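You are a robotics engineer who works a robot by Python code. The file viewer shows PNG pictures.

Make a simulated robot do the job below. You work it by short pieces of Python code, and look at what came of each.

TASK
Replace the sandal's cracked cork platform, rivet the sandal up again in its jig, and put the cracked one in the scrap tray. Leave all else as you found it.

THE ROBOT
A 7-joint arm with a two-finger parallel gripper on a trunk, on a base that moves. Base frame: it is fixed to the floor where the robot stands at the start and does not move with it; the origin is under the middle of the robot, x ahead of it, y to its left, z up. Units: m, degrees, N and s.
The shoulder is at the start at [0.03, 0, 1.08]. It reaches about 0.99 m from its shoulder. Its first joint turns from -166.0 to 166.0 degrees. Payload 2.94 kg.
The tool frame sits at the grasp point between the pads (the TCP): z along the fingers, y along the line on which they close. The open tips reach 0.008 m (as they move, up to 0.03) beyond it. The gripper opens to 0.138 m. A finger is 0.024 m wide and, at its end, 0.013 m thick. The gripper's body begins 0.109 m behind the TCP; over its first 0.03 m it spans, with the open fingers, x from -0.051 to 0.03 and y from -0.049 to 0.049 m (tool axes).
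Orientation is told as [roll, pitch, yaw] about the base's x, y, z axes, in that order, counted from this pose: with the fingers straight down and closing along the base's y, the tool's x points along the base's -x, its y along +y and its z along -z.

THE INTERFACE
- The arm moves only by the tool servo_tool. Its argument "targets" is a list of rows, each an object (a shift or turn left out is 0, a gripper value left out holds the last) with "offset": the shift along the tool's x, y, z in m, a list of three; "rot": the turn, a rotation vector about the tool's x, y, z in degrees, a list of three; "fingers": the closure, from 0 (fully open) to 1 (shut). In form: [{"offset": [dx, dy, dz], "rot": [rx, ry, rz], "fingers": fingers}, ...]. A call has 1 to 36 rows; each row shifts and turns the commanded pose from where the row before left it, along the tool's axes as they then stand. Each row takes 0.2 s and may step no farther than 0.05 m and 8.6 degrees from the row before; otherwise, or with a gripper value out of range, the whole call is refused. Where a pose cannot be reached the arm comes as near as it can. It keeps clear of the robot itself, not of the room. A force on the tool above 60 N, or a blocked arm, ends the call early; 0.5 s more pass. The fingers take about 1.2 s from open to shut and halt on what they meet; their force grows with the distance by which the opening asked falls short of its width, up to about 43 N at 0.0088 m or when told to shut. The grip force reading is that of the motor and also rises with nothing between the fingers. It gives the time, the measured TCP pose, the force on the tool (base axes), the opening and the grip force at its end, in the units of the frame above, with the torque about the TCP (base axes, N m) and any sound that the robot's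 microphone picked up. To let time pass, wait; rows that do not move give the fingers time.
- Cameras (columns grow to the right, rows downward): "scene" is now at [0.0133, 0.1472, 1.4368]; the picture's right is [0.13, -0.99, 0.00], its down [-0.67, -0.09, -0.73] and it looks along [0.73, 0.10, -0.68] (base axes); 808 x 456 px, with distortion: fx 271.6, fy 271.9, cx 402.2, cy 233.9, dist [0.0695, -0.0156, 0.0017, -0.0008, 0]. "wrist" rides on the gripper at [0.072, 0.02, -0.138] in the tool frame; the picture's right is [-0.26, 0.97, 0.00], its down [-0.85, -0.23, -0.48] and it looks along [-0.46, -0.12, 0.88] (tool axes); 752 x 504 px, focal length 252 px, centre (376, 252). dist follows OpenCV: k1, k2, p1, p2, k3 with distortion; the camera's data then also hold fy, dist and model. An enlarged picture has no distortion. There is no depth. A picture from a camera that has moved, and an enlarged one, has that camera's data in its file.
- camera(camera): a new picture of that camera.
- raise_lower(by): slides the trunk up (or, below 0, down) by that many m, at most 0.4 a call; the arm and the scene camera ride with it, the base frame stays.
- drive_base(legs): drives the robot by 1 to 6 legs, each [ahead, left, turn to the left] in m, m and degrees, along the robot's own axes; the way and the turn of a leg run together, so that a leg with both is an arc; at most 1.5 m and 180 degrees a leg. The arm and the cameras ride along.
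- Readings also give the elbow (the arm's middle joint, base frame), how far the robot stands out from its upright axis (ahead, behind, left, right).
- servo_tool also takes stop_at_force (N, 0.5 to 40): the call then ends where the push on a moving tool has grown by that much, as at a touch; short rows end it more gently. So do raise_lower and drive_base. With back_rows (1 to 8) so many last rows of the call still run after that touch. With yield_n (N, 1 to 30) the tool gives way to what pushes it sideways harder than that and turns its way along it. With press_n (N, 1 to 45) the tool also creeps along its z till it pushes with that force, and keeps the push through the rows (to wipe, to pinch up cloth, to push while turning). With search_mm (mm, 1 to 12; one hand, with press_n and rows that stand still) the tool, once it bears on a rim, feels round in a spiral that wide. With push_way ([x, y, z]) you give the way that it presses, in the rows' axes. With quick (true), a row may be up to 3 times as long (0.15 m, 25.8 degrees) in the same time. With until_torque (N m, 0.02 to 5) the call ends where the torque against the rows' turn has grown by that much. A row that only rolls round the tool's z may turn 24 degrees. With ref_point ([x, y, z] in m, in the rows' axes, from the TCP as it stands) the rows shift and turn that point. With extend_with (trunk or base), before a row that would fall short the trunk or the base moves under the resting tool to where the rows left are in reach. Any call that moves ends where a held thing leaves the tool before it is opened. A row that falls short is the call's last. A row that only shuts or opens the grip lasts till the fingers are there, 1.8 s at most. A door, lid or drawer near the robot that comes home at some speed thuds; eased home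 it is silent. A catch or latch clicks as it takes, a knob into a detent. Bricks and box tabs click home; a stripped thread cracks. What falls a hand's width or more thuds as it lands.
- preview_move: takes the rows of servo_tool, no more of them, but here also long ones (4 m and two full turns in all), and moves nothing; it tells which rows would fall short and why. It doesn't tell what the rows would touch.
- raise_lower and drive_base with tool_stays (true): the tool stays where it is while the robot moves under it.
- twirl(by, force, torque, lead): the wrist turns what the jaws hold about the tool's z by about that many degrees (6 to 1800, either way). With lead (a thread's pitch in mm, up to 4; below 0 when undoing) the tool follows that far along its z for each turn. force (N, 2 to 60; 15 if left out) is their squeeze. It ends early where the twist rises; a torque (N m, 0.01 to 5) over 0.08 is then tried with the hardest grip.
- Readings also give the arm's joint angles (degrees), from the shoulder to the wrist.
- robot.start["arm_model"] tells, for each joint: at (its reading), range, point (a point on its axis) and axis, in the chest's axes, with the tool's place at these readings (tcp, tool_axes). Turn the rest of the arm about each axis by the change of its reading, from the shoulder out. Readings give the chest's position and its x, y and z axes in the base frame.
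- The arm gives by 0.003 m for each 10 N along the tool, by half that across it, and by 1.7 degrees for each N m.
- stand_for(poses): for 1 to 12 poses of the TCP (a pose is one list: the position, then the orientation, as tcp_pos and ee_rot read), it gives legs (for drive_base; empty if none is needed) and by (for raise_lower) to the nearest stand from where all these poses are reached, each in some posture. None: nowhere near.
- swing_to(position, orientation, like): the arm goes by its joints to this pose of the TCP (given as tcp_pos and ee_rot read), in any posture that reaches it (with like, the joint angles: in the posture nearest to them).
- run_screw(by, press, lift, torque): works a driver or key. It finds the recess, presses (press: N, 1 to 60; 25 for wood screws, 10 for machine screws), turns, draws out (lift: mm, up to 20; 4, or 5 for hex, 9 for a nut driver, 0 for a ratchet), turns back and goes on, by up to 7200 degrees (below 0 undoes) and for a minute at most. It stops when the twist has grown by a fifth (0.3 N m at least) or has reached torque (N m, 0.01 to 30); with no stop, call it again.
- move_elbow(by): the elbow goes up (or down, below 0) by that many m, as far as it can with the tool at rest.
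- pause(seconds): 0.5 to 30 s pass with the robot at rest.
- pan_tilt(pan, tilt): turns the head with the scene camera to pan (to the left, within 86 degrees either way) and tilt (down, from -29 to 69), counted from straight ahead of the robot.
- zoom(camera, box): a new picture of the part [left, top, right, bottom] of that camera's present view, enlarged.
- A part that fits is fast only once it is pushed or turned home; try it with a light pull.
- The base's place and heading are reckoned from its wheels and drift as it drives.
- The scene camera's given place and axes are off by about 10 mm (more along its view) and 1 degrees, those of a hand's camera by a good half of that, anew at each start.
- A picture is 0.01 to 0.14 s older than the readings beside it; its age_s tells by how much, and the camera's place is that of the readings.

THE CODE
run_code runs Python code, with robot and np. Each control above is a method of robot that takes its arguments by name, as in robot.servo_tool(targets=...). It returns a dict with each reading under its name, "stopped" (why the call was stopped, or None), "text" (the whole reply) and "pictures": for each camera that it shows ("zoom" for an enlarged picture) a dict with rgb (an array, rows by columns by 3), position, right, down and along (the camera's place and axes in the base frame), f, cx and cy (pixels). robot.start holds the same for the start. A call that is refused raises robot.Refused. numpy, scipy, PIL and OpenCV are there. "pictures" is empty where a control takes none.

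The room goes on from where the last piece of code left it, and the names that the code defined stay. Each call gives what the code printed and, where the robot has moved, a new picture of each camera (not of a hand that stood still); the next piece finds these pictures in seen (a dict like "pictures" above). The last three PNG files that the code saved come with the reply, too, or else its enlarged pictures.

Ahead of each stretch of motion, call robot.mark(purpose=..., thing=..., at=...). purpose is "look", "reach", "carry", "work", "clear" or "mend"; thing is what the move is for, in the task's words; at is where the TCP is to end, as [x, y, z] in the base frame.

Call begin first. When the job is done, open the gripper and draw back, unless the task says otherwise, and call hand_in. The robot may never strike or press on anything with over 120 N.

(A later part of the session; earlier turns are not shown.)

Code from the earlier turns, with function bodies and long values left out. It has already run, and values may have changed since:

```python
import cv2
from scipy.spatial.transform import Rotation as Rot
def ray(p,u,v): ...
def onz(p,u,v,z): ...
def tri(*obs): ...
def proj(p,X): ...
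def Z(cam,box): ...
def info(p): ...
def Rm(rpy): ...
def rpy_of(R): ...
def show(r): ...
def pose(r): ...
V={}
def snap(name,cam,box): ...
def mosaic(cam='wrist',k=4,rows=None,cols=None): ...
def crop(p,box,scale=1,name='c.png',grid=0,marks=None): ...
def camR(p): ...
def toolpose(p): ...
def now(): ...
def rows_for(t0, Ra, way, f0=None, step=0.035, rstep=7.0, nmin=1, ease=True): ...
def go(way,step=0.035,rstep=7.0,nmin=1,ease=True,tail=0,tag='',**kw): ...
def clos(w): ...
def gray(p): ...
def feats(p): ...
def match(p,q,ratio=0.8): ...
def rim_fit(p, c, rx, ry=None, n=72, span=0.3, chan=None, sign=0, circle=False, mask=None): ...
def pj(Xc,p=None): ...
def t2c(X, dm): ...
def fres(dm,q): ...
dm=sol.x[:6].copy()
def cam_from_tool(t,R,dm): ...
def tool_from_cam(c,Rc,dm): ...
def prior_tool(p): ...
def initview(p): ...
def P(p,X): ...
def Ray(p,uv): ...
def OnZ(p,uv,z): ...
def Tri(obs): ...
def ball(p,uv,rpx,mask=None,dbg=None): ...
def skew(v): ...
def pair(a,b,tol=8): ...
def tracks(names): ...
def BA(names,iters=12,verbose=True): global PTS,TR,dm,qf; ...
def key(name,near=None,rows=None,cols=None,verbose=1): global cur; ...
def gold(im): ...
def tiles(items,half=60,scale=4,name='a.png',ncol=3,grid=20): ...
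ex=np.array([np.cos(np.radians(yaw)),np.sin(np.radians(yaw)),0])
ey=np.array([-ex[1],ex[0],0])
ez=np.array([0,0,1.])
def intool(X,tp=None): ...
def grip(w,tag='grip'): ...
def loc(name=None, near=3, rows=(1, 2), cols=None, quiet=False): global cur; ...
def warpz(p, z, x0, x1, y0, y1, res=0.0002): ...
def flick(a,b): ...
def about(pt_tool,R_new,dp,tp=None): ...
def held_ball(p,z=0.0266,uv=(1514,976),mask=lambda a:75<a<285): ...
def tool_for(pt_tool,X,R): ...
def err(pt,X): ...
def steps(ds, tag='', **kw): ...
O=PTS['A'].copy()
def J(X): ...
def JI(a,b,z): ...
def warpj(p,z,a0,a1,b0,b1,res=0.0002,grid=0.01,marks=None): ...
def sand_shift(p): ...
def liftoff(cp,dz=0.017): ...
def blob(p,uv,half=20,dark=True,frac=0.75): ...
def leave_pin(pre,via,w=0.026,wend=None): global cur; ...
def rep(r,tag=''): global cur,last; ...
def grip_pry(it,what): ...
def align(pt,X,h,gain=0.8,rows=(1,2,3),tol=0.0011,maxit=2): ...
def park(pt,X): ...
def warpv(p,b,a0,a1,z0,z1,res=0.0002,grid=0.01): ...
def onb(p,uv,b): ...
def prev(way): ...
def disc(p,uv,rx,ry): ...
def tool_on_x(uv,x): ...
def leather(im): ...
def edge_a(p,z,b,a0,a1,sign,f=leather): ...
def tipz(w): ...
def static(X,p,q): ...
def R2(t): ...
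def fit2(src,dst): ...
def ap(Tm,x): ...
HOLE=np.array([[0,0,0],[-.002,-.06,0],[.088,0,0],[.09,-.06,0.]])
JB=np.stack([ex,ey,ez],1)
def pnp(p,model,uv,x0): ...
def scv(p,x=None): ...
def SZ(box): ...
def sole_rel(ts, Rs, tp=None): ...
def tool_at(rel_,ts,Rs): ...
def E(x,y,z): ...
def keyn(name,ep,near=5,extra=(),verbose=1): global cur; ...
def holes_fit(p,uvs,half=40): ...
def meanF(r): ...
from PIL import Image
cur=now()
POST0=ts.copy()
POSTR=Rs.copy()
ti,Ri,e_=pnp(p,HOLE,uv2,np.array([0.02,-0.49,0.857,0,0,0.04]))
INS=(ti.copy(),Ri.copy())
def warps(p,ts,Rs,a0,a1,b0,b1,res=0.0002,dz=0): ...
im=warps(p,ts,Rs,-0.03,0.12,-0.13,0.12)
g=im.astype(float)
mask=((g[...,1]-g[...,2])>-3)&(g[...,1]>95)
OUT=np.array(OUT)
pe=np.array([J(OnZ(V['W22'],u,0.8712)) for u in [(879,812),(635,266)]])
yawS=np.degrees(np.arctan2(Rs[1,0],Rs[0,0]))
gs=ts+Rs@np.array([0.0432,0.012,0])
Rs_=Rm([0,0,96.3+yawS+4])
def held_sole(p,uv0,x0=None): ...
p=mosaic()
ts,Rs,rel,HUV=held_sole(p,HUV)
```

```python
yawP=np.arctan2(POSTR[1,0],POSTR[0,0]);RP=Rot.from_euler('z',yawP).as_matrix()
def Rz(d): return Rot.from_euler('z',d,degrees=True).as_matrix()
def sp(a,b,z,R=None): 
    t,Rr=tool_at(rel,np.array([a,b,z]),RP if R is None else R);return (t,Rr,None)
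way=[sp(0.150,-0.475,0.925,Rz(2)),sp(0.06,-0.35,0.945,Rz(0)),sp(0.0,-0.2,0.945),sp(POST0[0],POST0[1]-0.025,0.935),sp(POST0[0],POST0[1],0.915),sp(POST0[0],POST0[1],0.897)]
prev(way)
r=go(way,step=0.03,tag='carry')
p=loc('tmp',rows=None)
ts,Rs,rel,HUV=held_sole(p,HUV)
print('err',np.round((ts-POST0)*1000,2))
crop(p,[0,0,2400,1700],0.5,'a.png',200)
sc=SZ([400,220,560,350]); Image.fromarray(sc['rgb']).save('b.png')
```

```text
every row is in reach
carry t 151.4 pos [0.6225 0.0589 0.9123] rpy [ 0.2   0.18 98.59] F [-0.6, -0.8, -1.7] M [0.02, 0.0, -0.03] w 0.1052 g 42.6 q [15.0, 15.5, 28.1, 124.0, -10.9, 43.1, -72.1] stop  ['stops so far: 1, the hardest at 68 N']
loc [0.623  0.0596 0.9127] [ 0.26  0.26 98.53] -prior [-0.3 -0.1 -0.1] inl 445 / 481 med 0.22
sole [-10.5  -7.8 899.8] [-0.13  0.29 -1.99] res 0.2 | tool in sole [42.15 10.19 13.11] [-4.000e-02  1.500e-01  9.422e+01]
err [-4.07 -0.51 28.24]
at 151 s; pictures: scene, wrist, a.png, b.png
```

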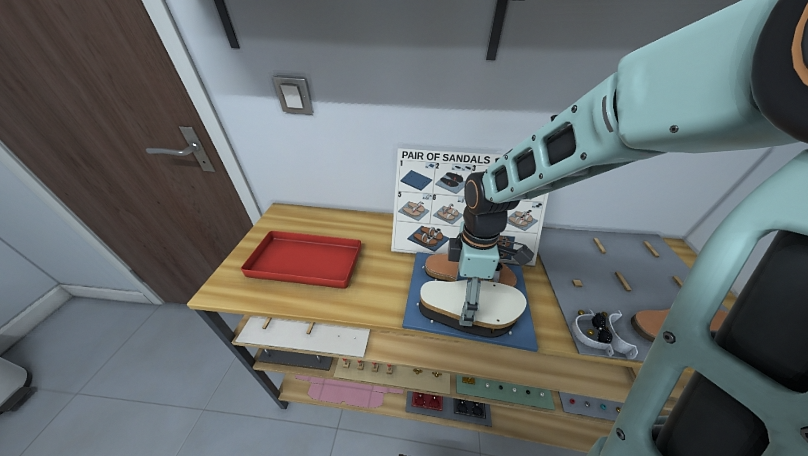

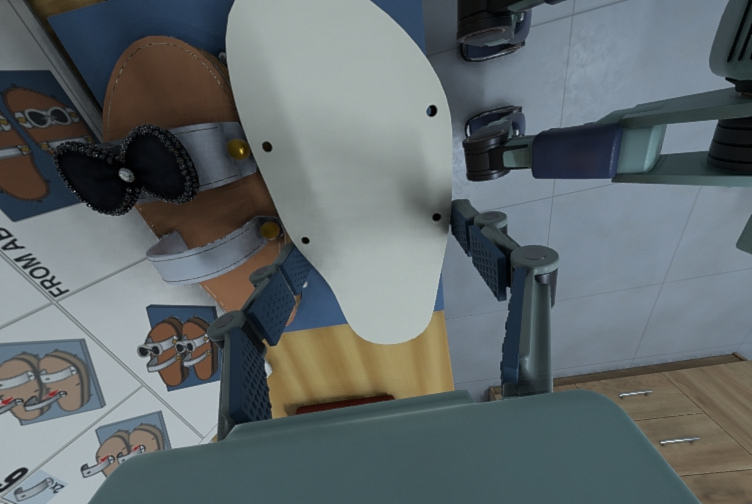

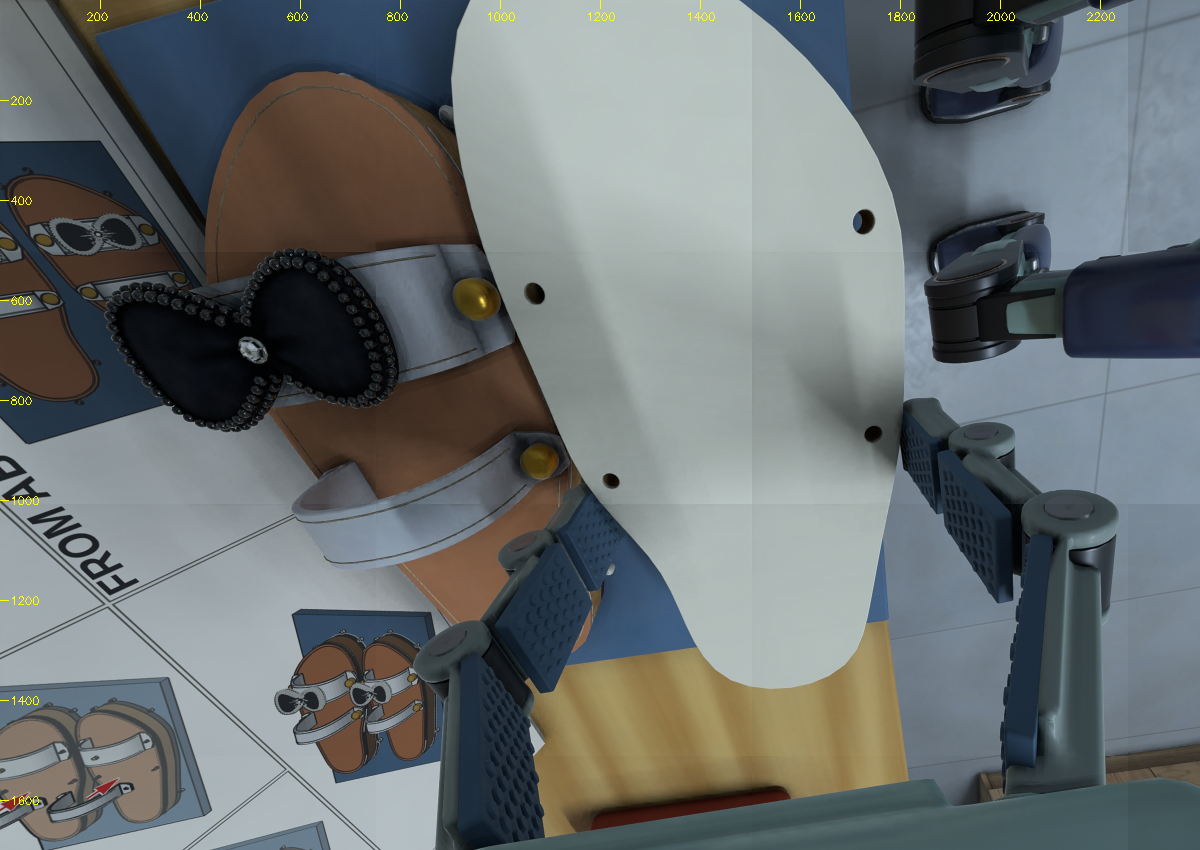

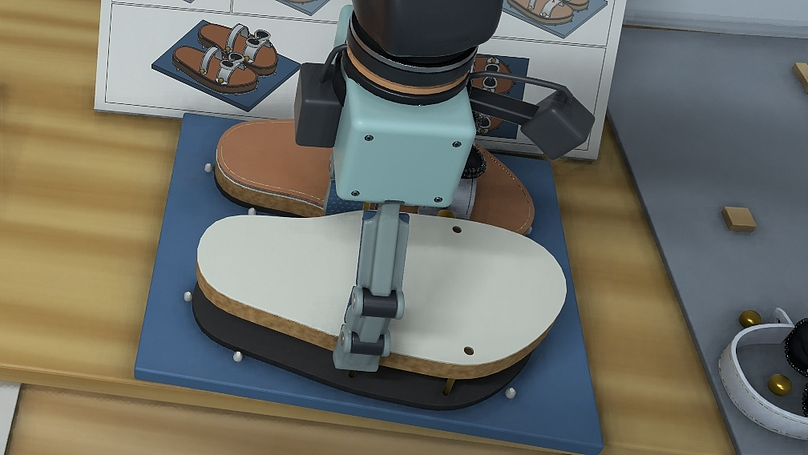

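```python
r=steps([0.0013*ex+0.0003*ey-0.002*ez,0.0012*ex-0.002*ez,-0.0012*ez],tag='adj')
p=loc('tmp',rows=None)
ts,Rs,rel,HUV=held_sole(p,HUV)
def hole_err(ts,Rs,dz=-0.0183):
    H=(HOLE+[0,0,dz])@Rs.T+ts;Pp=HOLE@POSTR.T+POST0;return np.round((H-Pp)*1000,2)
print(hole_err(ts,Rs))
tiles([(p,u,[u]) for u in list(HUV)],half=40,scale=4,ncol=4)
```

```text
adj t 152.3 pos [0.6272 0.0567 0.9062] rpy [ 0.31  0.17 98.57] F [0.0, 0.3, -1.0] M [0.06, -0.01, 0.0] w 0.1052 g 43.3 q [14.7, 16.7, 27.6, 123.8, -11.7, 42.4, -71.8] stop  ['stops so far: 1, the hardest at 68 N']
loc [0.6262 0.0583 0.9062] [ 0.32  0.25 98.52] -prior [-1.2  0.7  0.4] inl 451 / 477 med 0.2
sole [ -7.5  -9.4 893. ] [-0.23  0.08 -2.03] res 0.39 | tool in sole [42.22 10.16 13.33] [2.100e-01 3.000e-02 9.425e+01]
[[-1.16 -2.2   3.14]
 [-1.25 -2.2   3.37]
 [-1.16 -2.34  3.09]
 [-1.25 -2.34  3.32]]
at 152 s; pictures: scene, wrist, a.png
```

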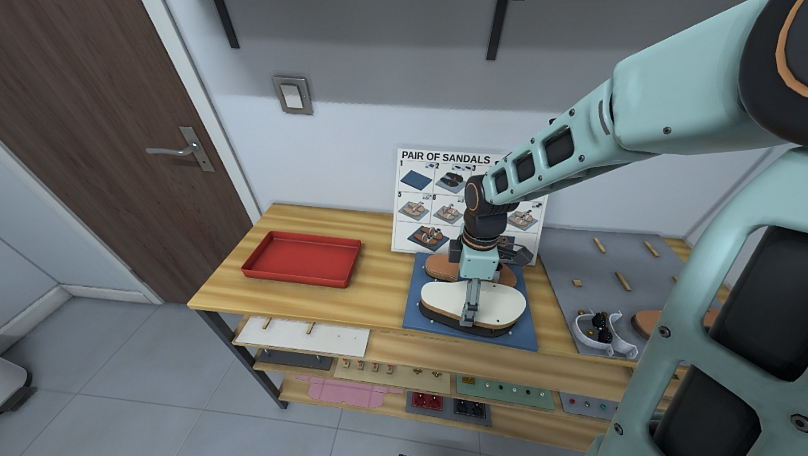

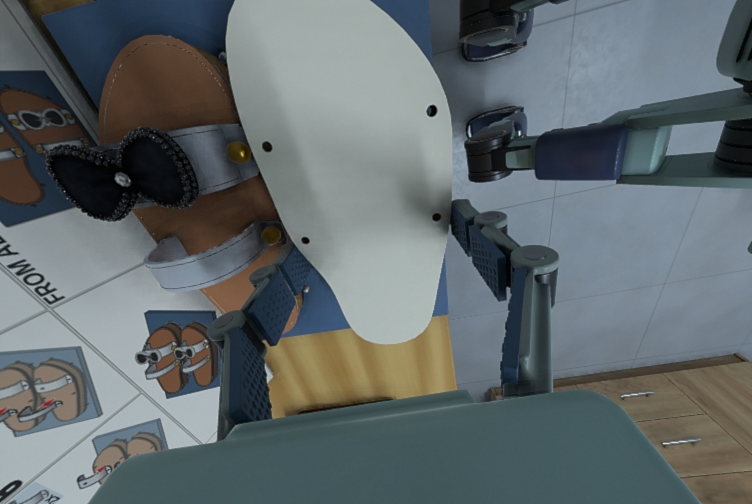

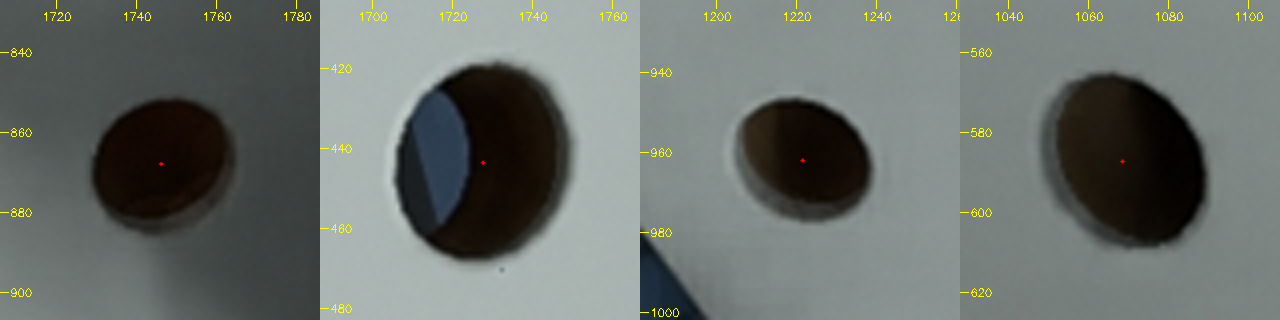

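```python
r=steps([0.0012*ex+0.0023*ey-0.0008*ez,-0.0008*ez],tag='adj')
p=loc('tmp',rows=None)
ts,Rs,rel,HUV=held_sole(p,HUV)
he=hole_err(ts,Rs);print(he)
tiles([(p,u,[u]) for u in list(HUV)],half=40,scale=4,ncol=4)
```

```text
adj t 153.0 pos [0.6258 0.0592 0.9047] rpy [ 0.21  0.3  98.69] F [0.1, 1.4, -0.8] M [-0.01, 0.01, -0.04] w 0.1052 g 42.8 q [14.3, 17.0, 27.6, 123.7, -12.0, 42.2, -71.3] stop  ['stops so far: 1, the hardest at 68 N']
loc [0.6265 0.0606 0.9049] [ 0.31  0.27 98.57] -prior [-0.4  0.7  0.1] inl 479 / 502 med 0.2
sole [ -6.9  -7.2 891.4] [-0.29 -0.06 -1.99] res 0.56 | tool in sole [42.26 10.14 13.43] [ 3.500e-01 -2.000e-02  9.426e+01]
[[-0.5  -0.07  1.6 ]
 [-0.56 -0.07  1.88]
 [-0.51 -0.15  1.78]
 [-0.56 -0.15  2.07]]
at 153 s; pictures: scene, wrist, a.png
```

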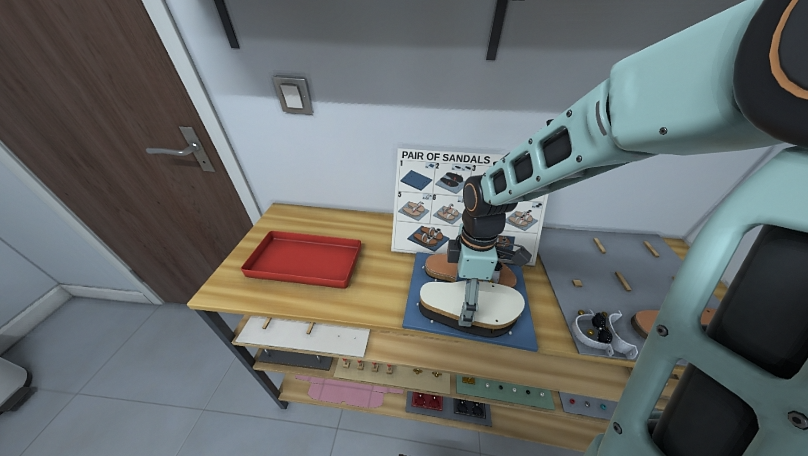

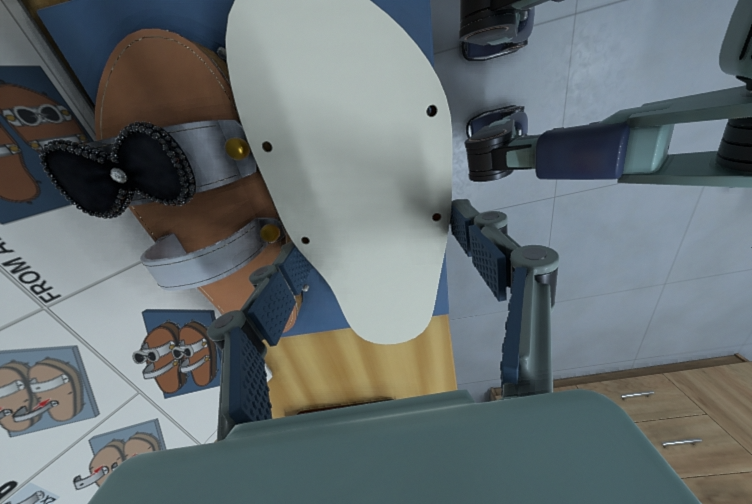

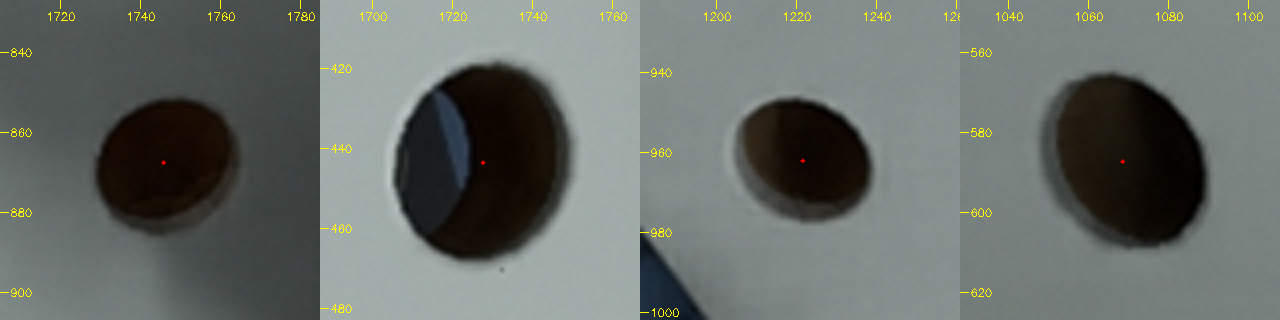

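```python
r=steps([0.0002*ex-0.0015*ez,-0.0015*ez,-0.002*ez,-0.002*ez,-0.003*ez],tag='enter',stop_at_force=3)
p=loc('tmp',rows=None)
ts,Rs,rel,HUV=held_sole(p,HUV)
he=hole_err(ts,Rs);print(he)
tiles([(p,u,[u]) for u in list(HUV)],half=40,scale=4,ncol=4)
```

```text
enter t 154.8 pos [0.6274 0.0606 0.8953] rpy [ 0.28  0.27 98.65] F [-0.3, -1.1, -1.5] M [-0.02, -0.01, 0.04] w 0.1052 g 43.0 q [13.7, 18.3, 27.1, 124.0, -13.0, 40.7, -70.2] stop stopped in row 5: the force on the tool changed by as much a ['stops so far: 1, the hardest at 68 N']
loc [0.6271 0.0615 0.8949] [ 0.32  0.26 98.57] -prior [-0.7  0.4  0.2] inl 557 / 572 med 0.17
sole [ -6.3  -6.3 881.6] [-0.24  0.06 -1.99] res 0.42 | tool in sole [42.23 10.16 13.33] [2.400e-01 2.000e-02 9.426e+01]
[[ 0.1   0.84 -8.22]
 [ 0.05  0.85 -7.97]
 [ 0.1   0.77 -8.22]
 [ 0.05  0.77 -7.98]]
at 155 s; pictures: scene, wrist, a.png
```

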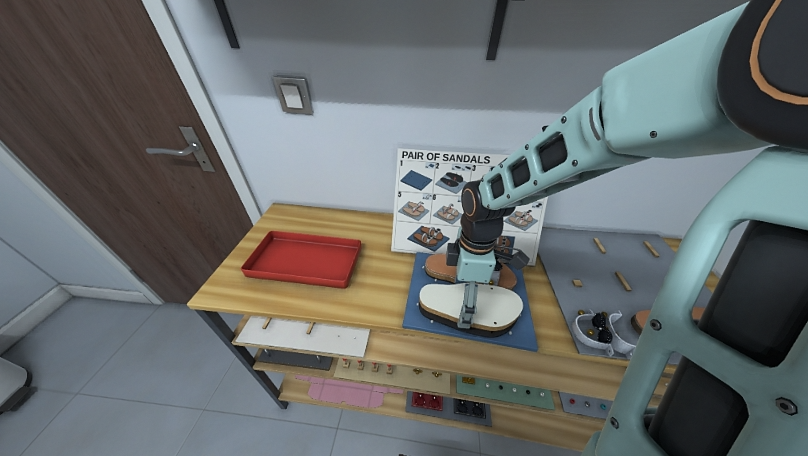

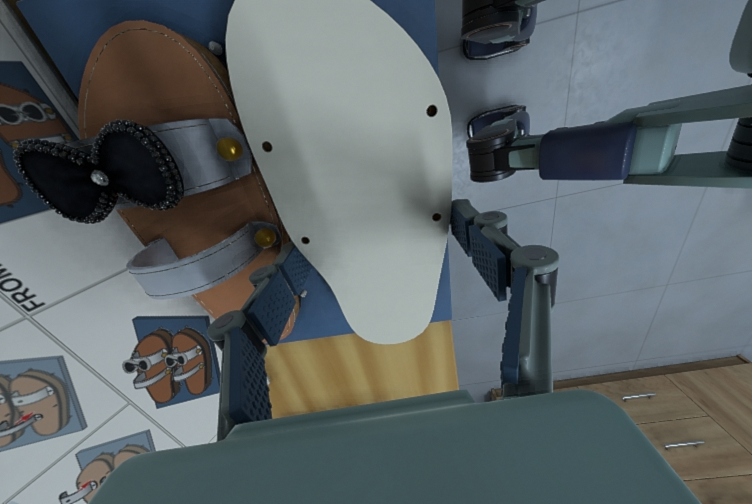

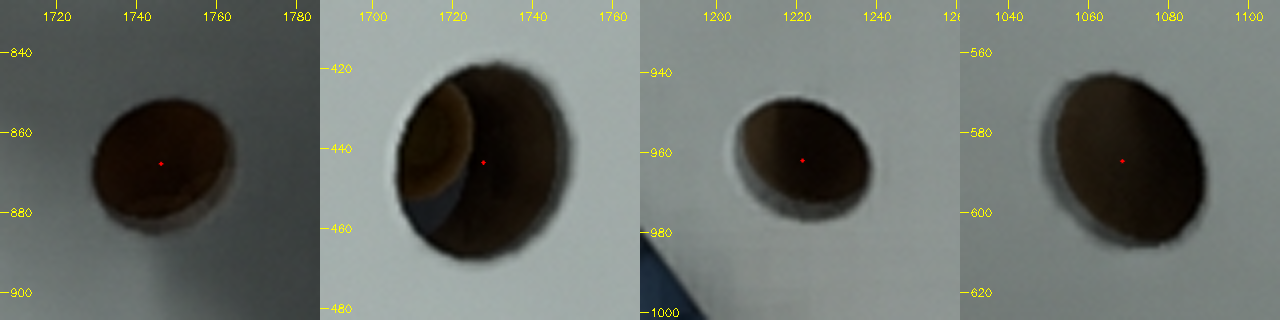

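```python
r=steps([-0.0007*ey-0.0002*ex-0.002*ez,-0.004*ez,-0.005*ez,-0.005*ez,-0.003*ez,-0.002*ez,-0.0012*ez],tag='seat',stop_at_force=5)
p=loc('tmp',rows=None)
ts,Rs,e_=pnp(p,HOLE,HUV,np.r_[ts,0,0,0]);print(ts,hole_err(ts,Rs))
crop(p,[700,300,2000,1300],1,'a.png',100)
sc=SZ([400,240,560,340]); Image.fromarray(sc['rgb']).save('b.png')
```

```text
seat t 156.6 pos [0.6266 0.0599 0.8727] rpy [ 0.18  0.28 98.69] F [-0.5, 0.1, 0.1] M [0.01, -0.02, 0.01] w 0.1052 g 42.7 q [12.3, 21.0, 25.7, 125.0, -15.4, 37.2, -68.2] stop  ['stops so far: 1, the hardest at 68 N']
loc [0.6266 0.0612 0.8728] [ 0.22  0.29 98.54] -prior [-0.3  0.6  0.3] inl 495 / 521 med 0.19
[-0.00676552 -0.00655815  0.85948279] [[ -0.35   0.6  -30.37]
 [ -0.43   0.6  -30.1 ]
 [ -0.35   0.48 -30.22]
 [ -0.43   0.48 -29.95]]
at 157 s; pictures: scene, wrist, a.png, b.png
```

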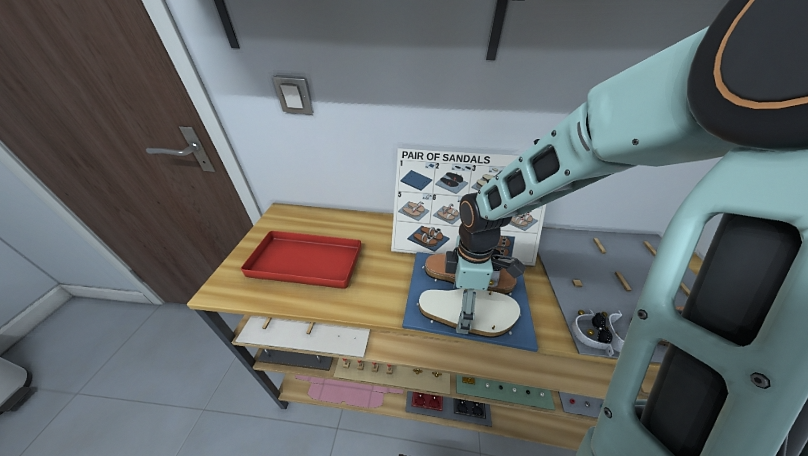

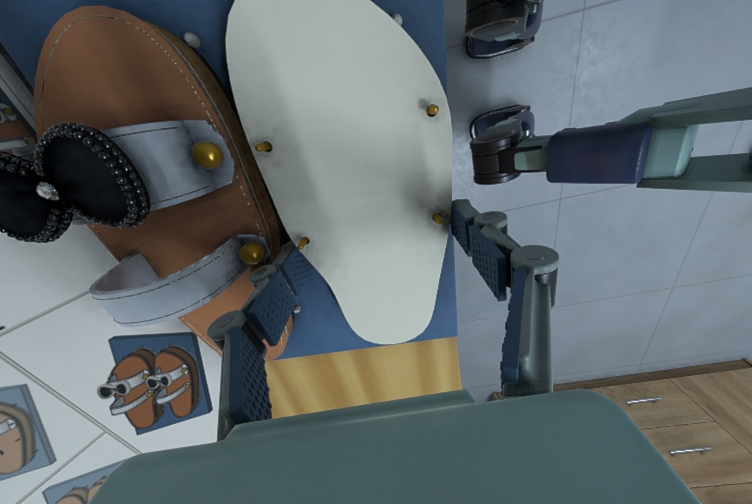

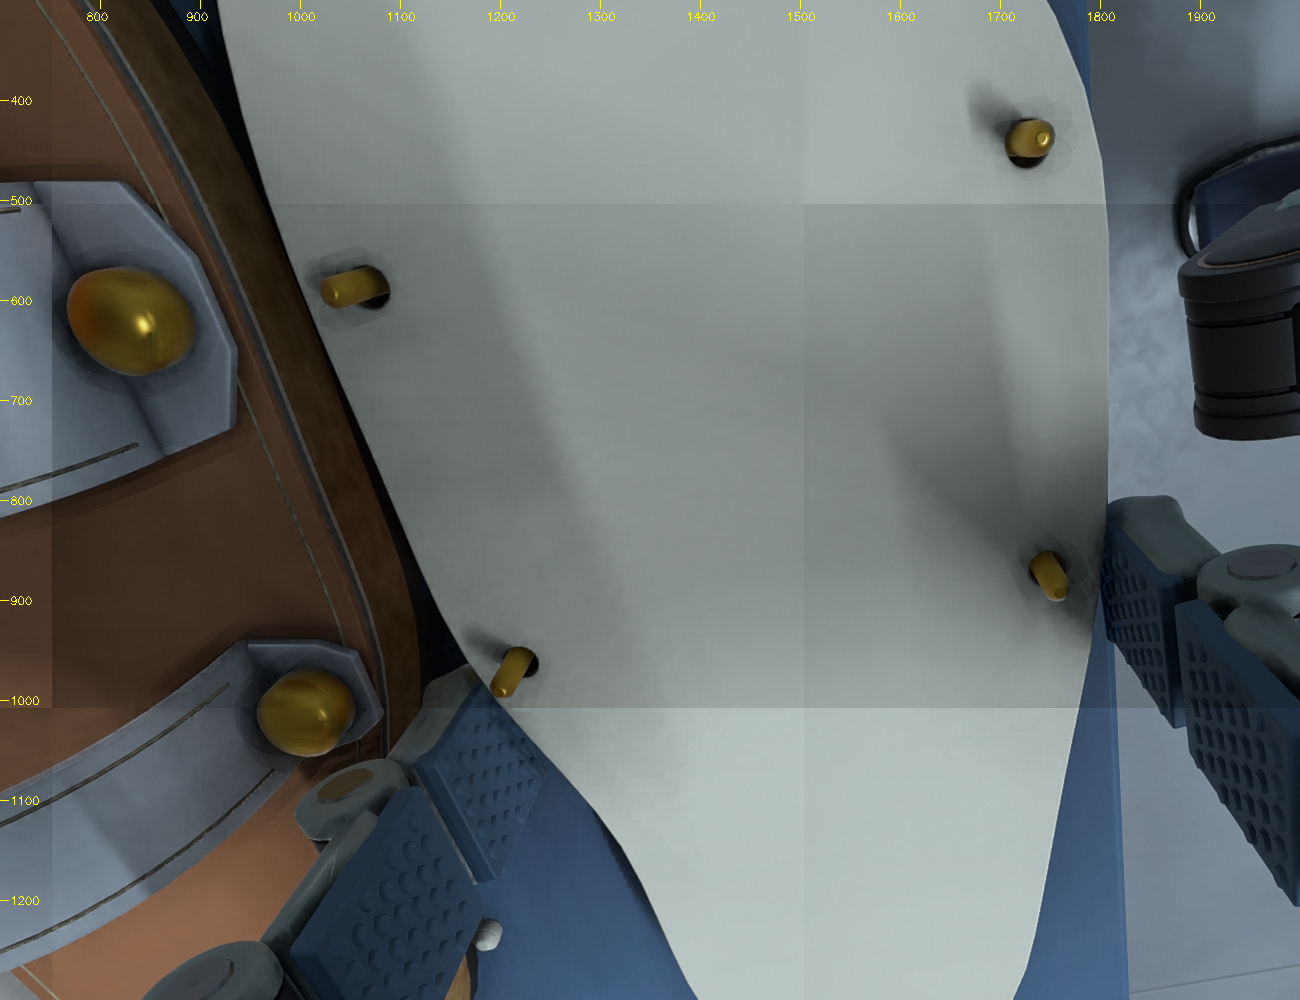

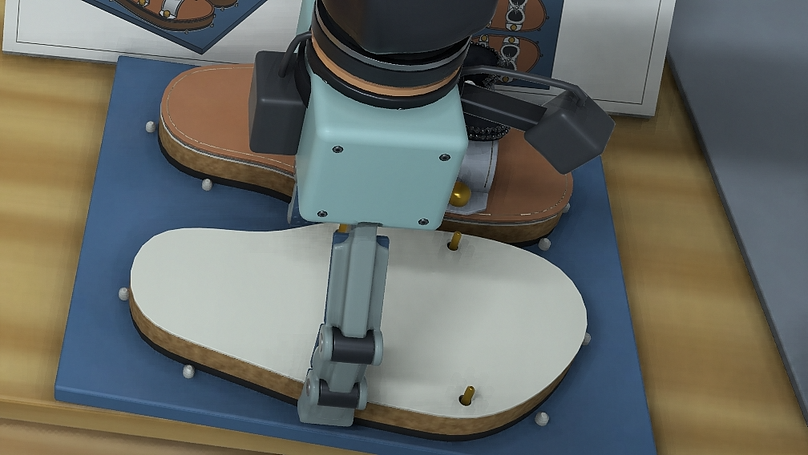

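```python
r=robot.servo_tool(targets=[{'offset':(cur[1].T@(-0.0006*ey-0.0004*ez)).tolist()},{'fingers':clos(0.1095)}]);rep(r,'release')
robot.mark(purpose='clear',thing='new cork platform',at=(cur[0]+0.04*ez).tolist())
ta,Ra_=cur
r=go([(ta+0.036*ez,Ra_,None)],step=0.018,tag='up',ease=False)
p=keyn('W25',4,extra=('W22',))
crop(p,[300,0,2300,1500],0.6,'a.png',100)
sc=SZ([400,240,560,340]); Image.fromarray(sc['rgb']).save('b.png')
```

```text
release t 157.4 pos [0.6281 0.0585 0.8725] rpy [ 0.31  0.27 98.57] F [-0.1, 0.0, 0.4] M [0.01, 0.0, -0.02] w 0.1085 g 0.1 q [12.5, 21.2, 25.7, 124.7, -15.3, 37.4, -68.4] stop  ['stops so far: 1, the hardest at 68 N']
up t 158.3 pos [0.6262 0.0583 0.9093] rpy [6.000e-02 2.200e-01 9.862e+01] F [1.0, -0.9, 0.9] M [-0.02, 0.04, 0.0] w 0.1094 g 0.0 q [14.7, 16.3, 27.7, 123.7, -11.5, 42.6, -71.8] stop  ['stops so far: 1, the hardest at 68 N']
W25 tool [0.6266 0.0593 0.9083] [-0.    0.27 98.55] -prior mm [-0.6   0.18 -0.65] inl 937 / 1071 med 0.18
dm [ 3.12  2.52 -0.52] [ 0.358 -0.815  0.056] sd [0.16 0.08 0.36 0.39 0.46 0.46]
at 158 s; pictures: scene, wrist, a.png, b.png
```

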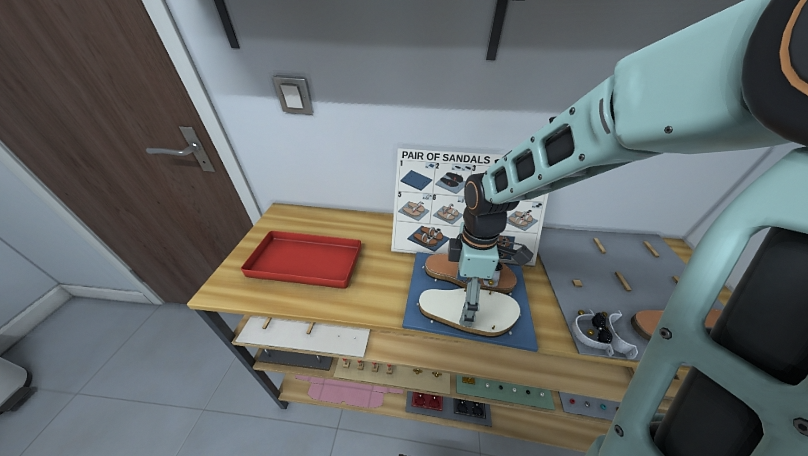

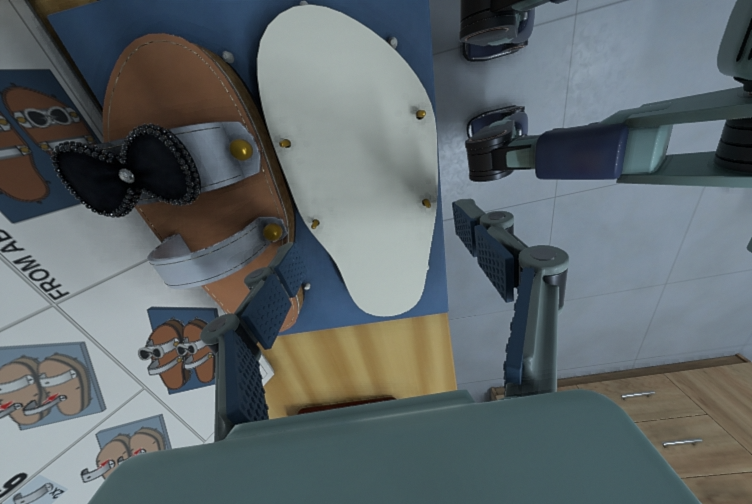

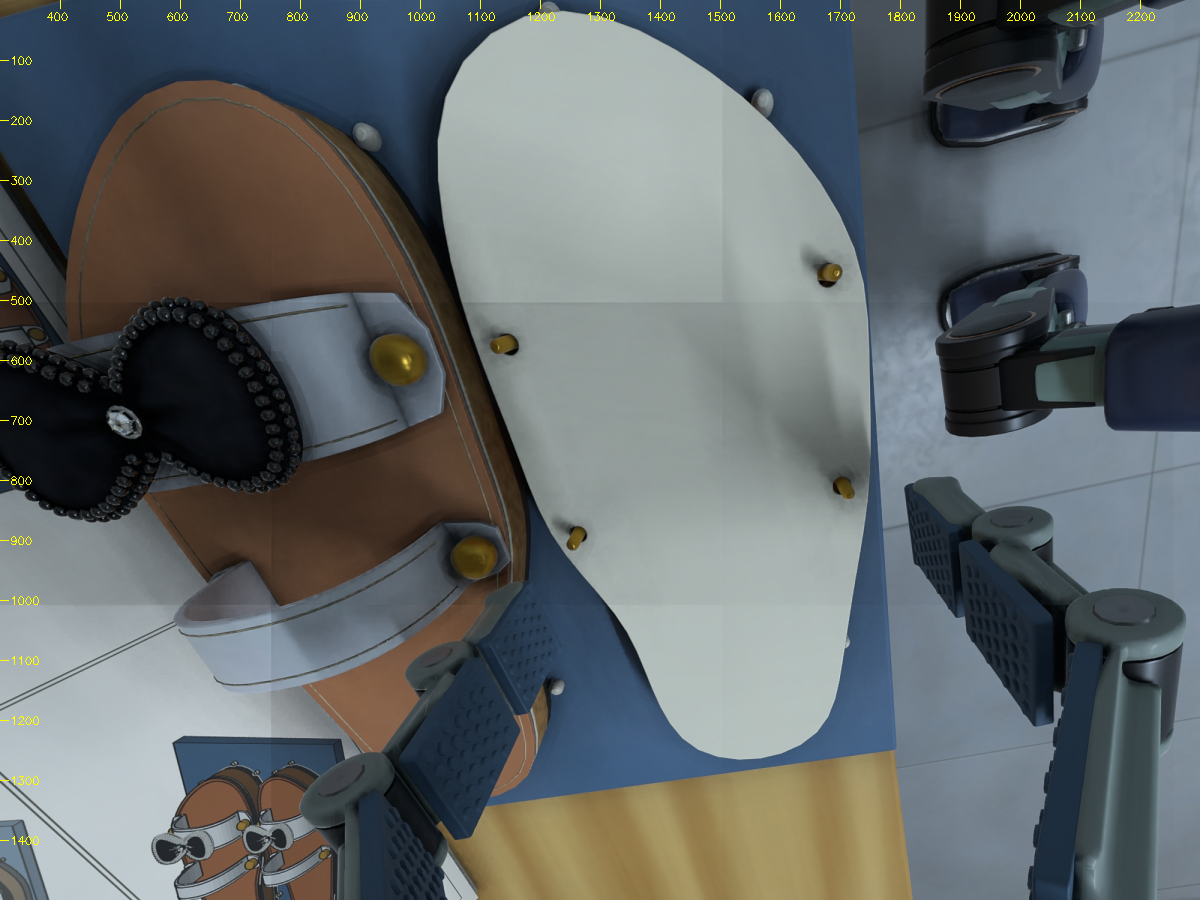

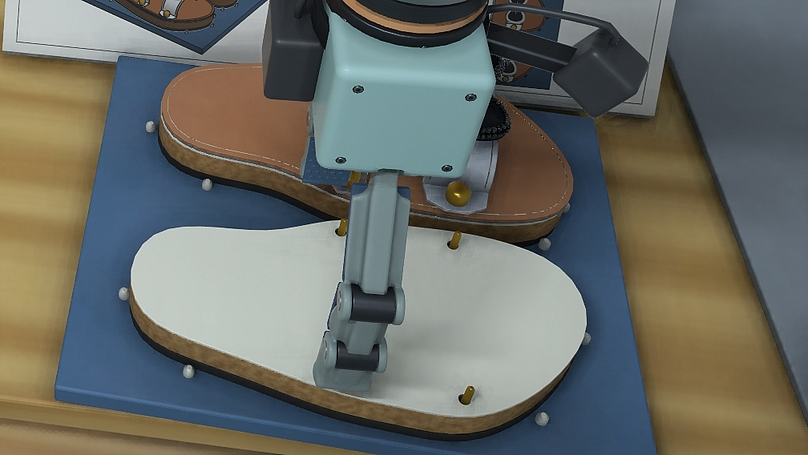

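```python
Pp=HOLE@POSTR.T+POST0
uvp=[P(p,JI(*x)) for x in Pp];print(np.round(uvp,1))
tiles([(p,u,[u]) for u in uvp],half=30,scale=5,ncol=4,grid=10,name='c.png')
ti,Ri=INS
yawI=np.degrees(np.arctan2(Ri[1,0],Ri[0,0]))
gi=ti+Ri@np.array([0.0437,-0.025,0]);gi[2]=0.8745
Ri_=Rm([0,0,96.3+yawI-0.75])
robot.mark(purpose='reach',thing='insole',at=JI(*gi).tolist())
a0=J(cur[0])
way=[(JI(a0[0]-0.004,a0[1]-0.02,0.93),cur[1],None),(JI(0.035,-0.15,0.935),Ri_,None),(JI(0.055,-0.40,0.93),Ri_,clos(0.124)),(JI(gi[0],gi[1]+0.015,0.915),Ri_,None),(JI(gi[0],gi[1],0.897),Ri_,None),(JI(gi[0],gi[1],0.886),Ri_,None)]
prev(way)
r=go(way,tag='to insole')
p=keyn('W26',4,extra=('W24',))
crop(p,[0,0,3008,2016],0.45,'a.png',200)
print(J(cur[0]),gi)
```

```text
[[1718.1  828. ]
 [1695.6  454.4]
 [1252.6  912.9]
 [1125.4  579. ]]
every row is in reach
to insole t 162.2 pos [ 0.7188 -0.4522  0.8885] rpy [ 5.000e-02 -1.400e-01  9.916e+01] F [-0.5, -0.4, -0.7] M [0.02, -0.03, -0.02] w 0.124 g 0.1 q [54.5, 48.0, 11.8, 71.1, -10.0, 62.1, -134.7] stop  ['stops so far: 1, the hardest at 68 N']
W26 tool [ 0.7184 -0.4515  0.8885] [ 1.100e-01 -7.000e-02  9.913e+01] -prior mm [-0.21  0.45 -0.29] inl 3 / 5 med 0.24
dm [ 3.11  2.51 -0.52] [ 0.356 -0.816  0.053] sd [0.16 0.08 0.36 0.39 0.46 0.46]
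[ 0.0707394  -0.51749468  0.88854164] [ 0.06771141 -0.52049529  0.8745    ]
at 162 s; pictures: scene, wrist, c.png, a.png
```

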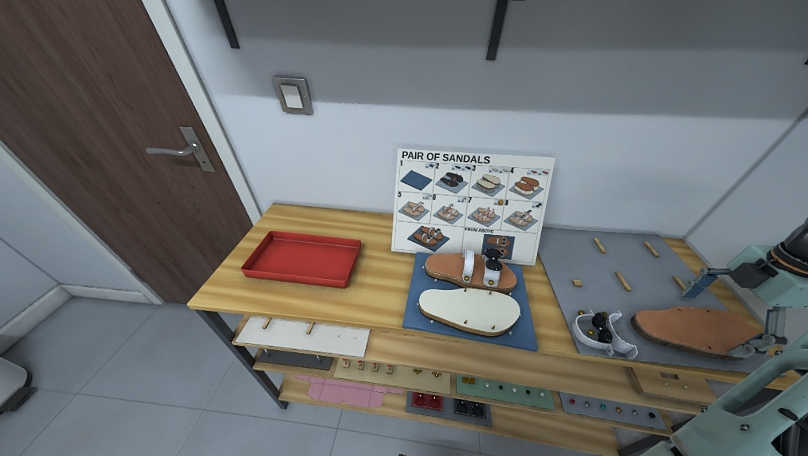

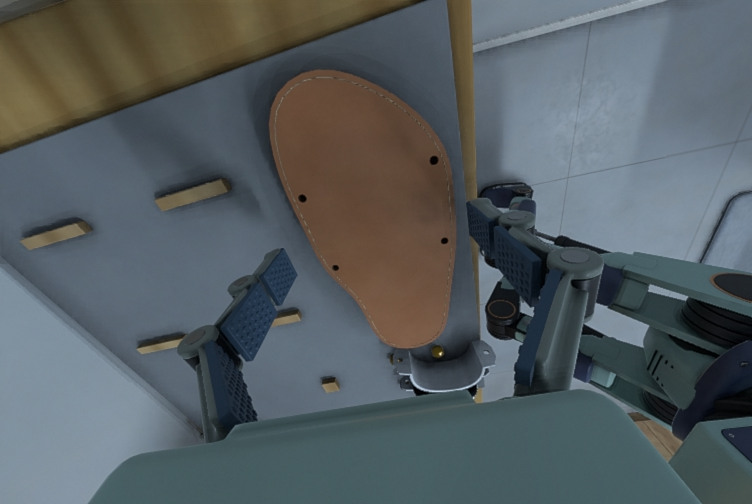

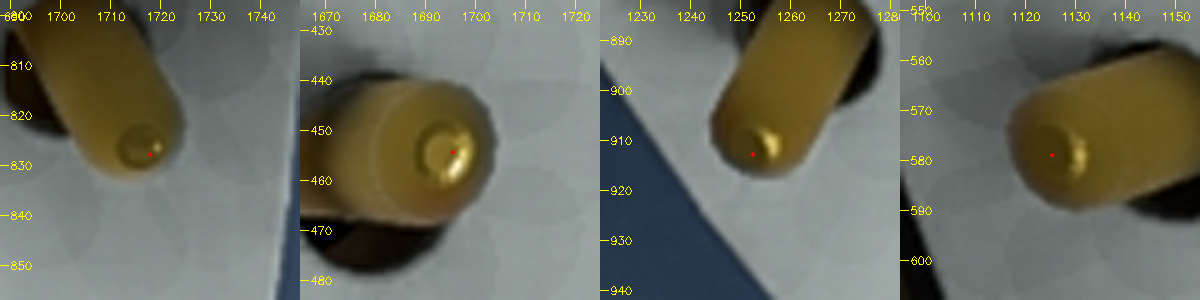

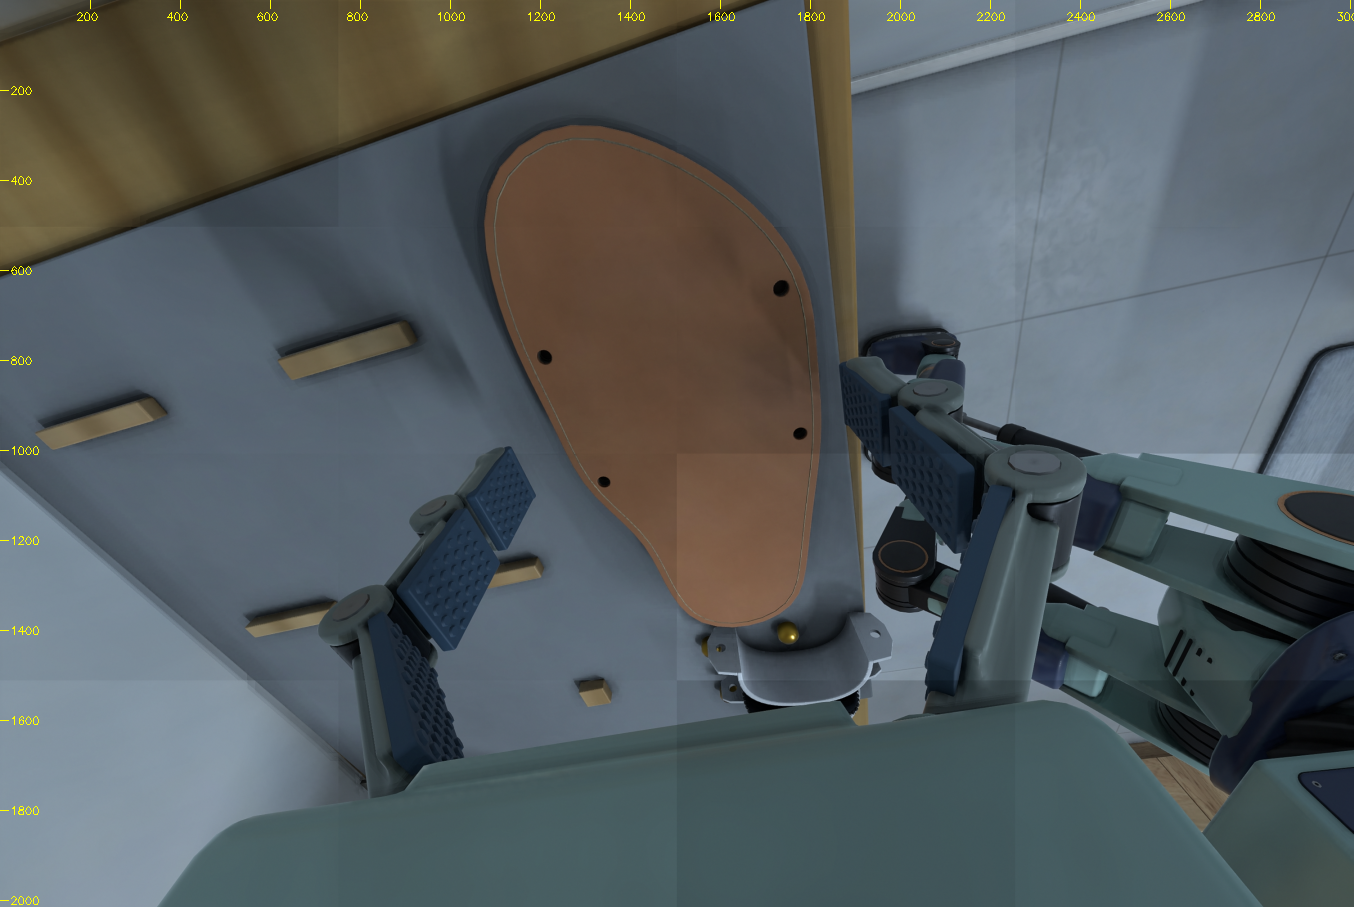

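```python
IUV=[(1777,963),(1735,641),(1342,1071),(1211,793)]
ts,Rs,rel,IUV=held_sole(p,IUV,np.r_[INS[0],0,0,0.06])
tiles([(p,u,[u]) for u in list(IUV)],half=26,scale=6,ncol=4,grid=10)
im=warps(p,ts,Rs,-0.03,0.12,-0.135,0.12);Image.fromarray(im).save('b.png')
sc=SZ([640,270,808,365]); Image.fromarray(sc['rgb']).save('c.png')
```

```text
sole [  21.2 -497.6  856.1] [-0.12 -0.02  3.53] res 0.1 | tool in sole [ 48.22 -22.96  32.39] [ 0.13 -0.19 89.3 ]
at 162 s; pictures: a.png, b.png, c.png
```

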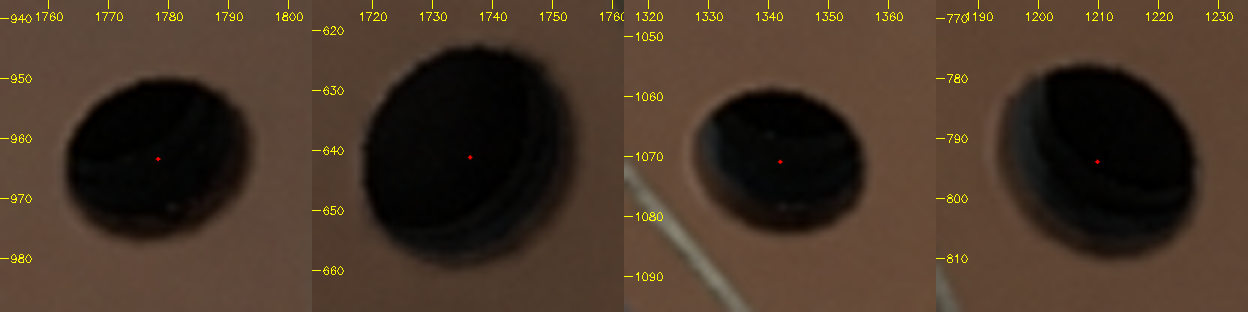

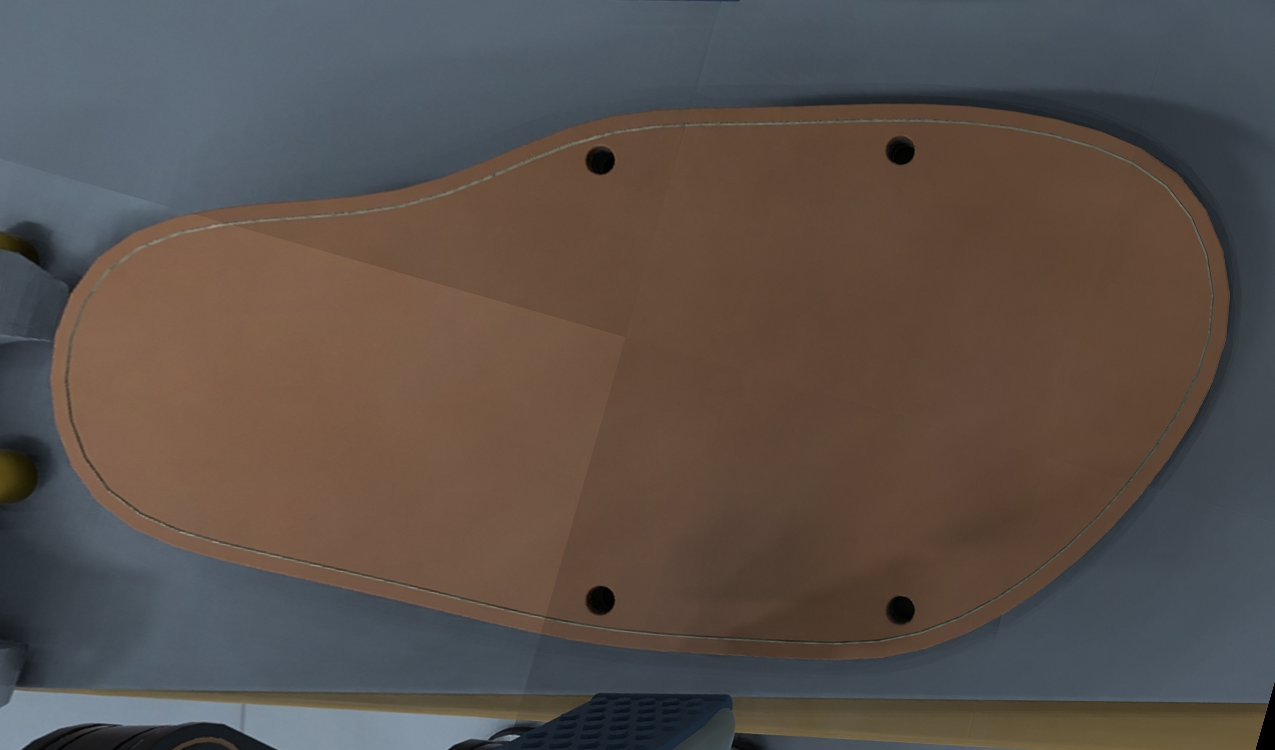

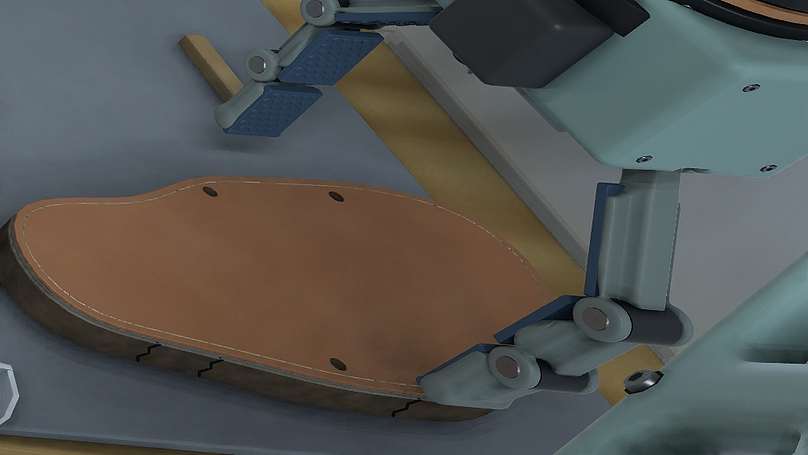

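```python
q=V['W23']
for top,bot in [((1432,853),(1434,838.5)),((1511,829.5),(1511.5,818.5))]:
    Xb=OnZ(q,bot,0.8278)
    zs=np.arange(0.828,0.84,0.0001);e=[np.linalg.norm(P(q,Xb*[1,1,0]+[0,0,z_])-top) for z_ in zs];print(zs[np.argmin(e)],min(e))
tiles([(p,(1130,1040),None),(p,(1910,840),None)],half=90,scale=3.6,ncol=2,grid=20)
q=V['W21'];crop(q,[780,300,1140,700],3,'b.png',50)
sc=SZ([715,330,770,361]); Image.fromarray(sc['rgb']).save('c.png')
```

```text
0.836299999999999 0.35693342731456196
0.8345999999999992 0.8966045358734066
at 162 s; pictures: a.png, b.png, c.png
```

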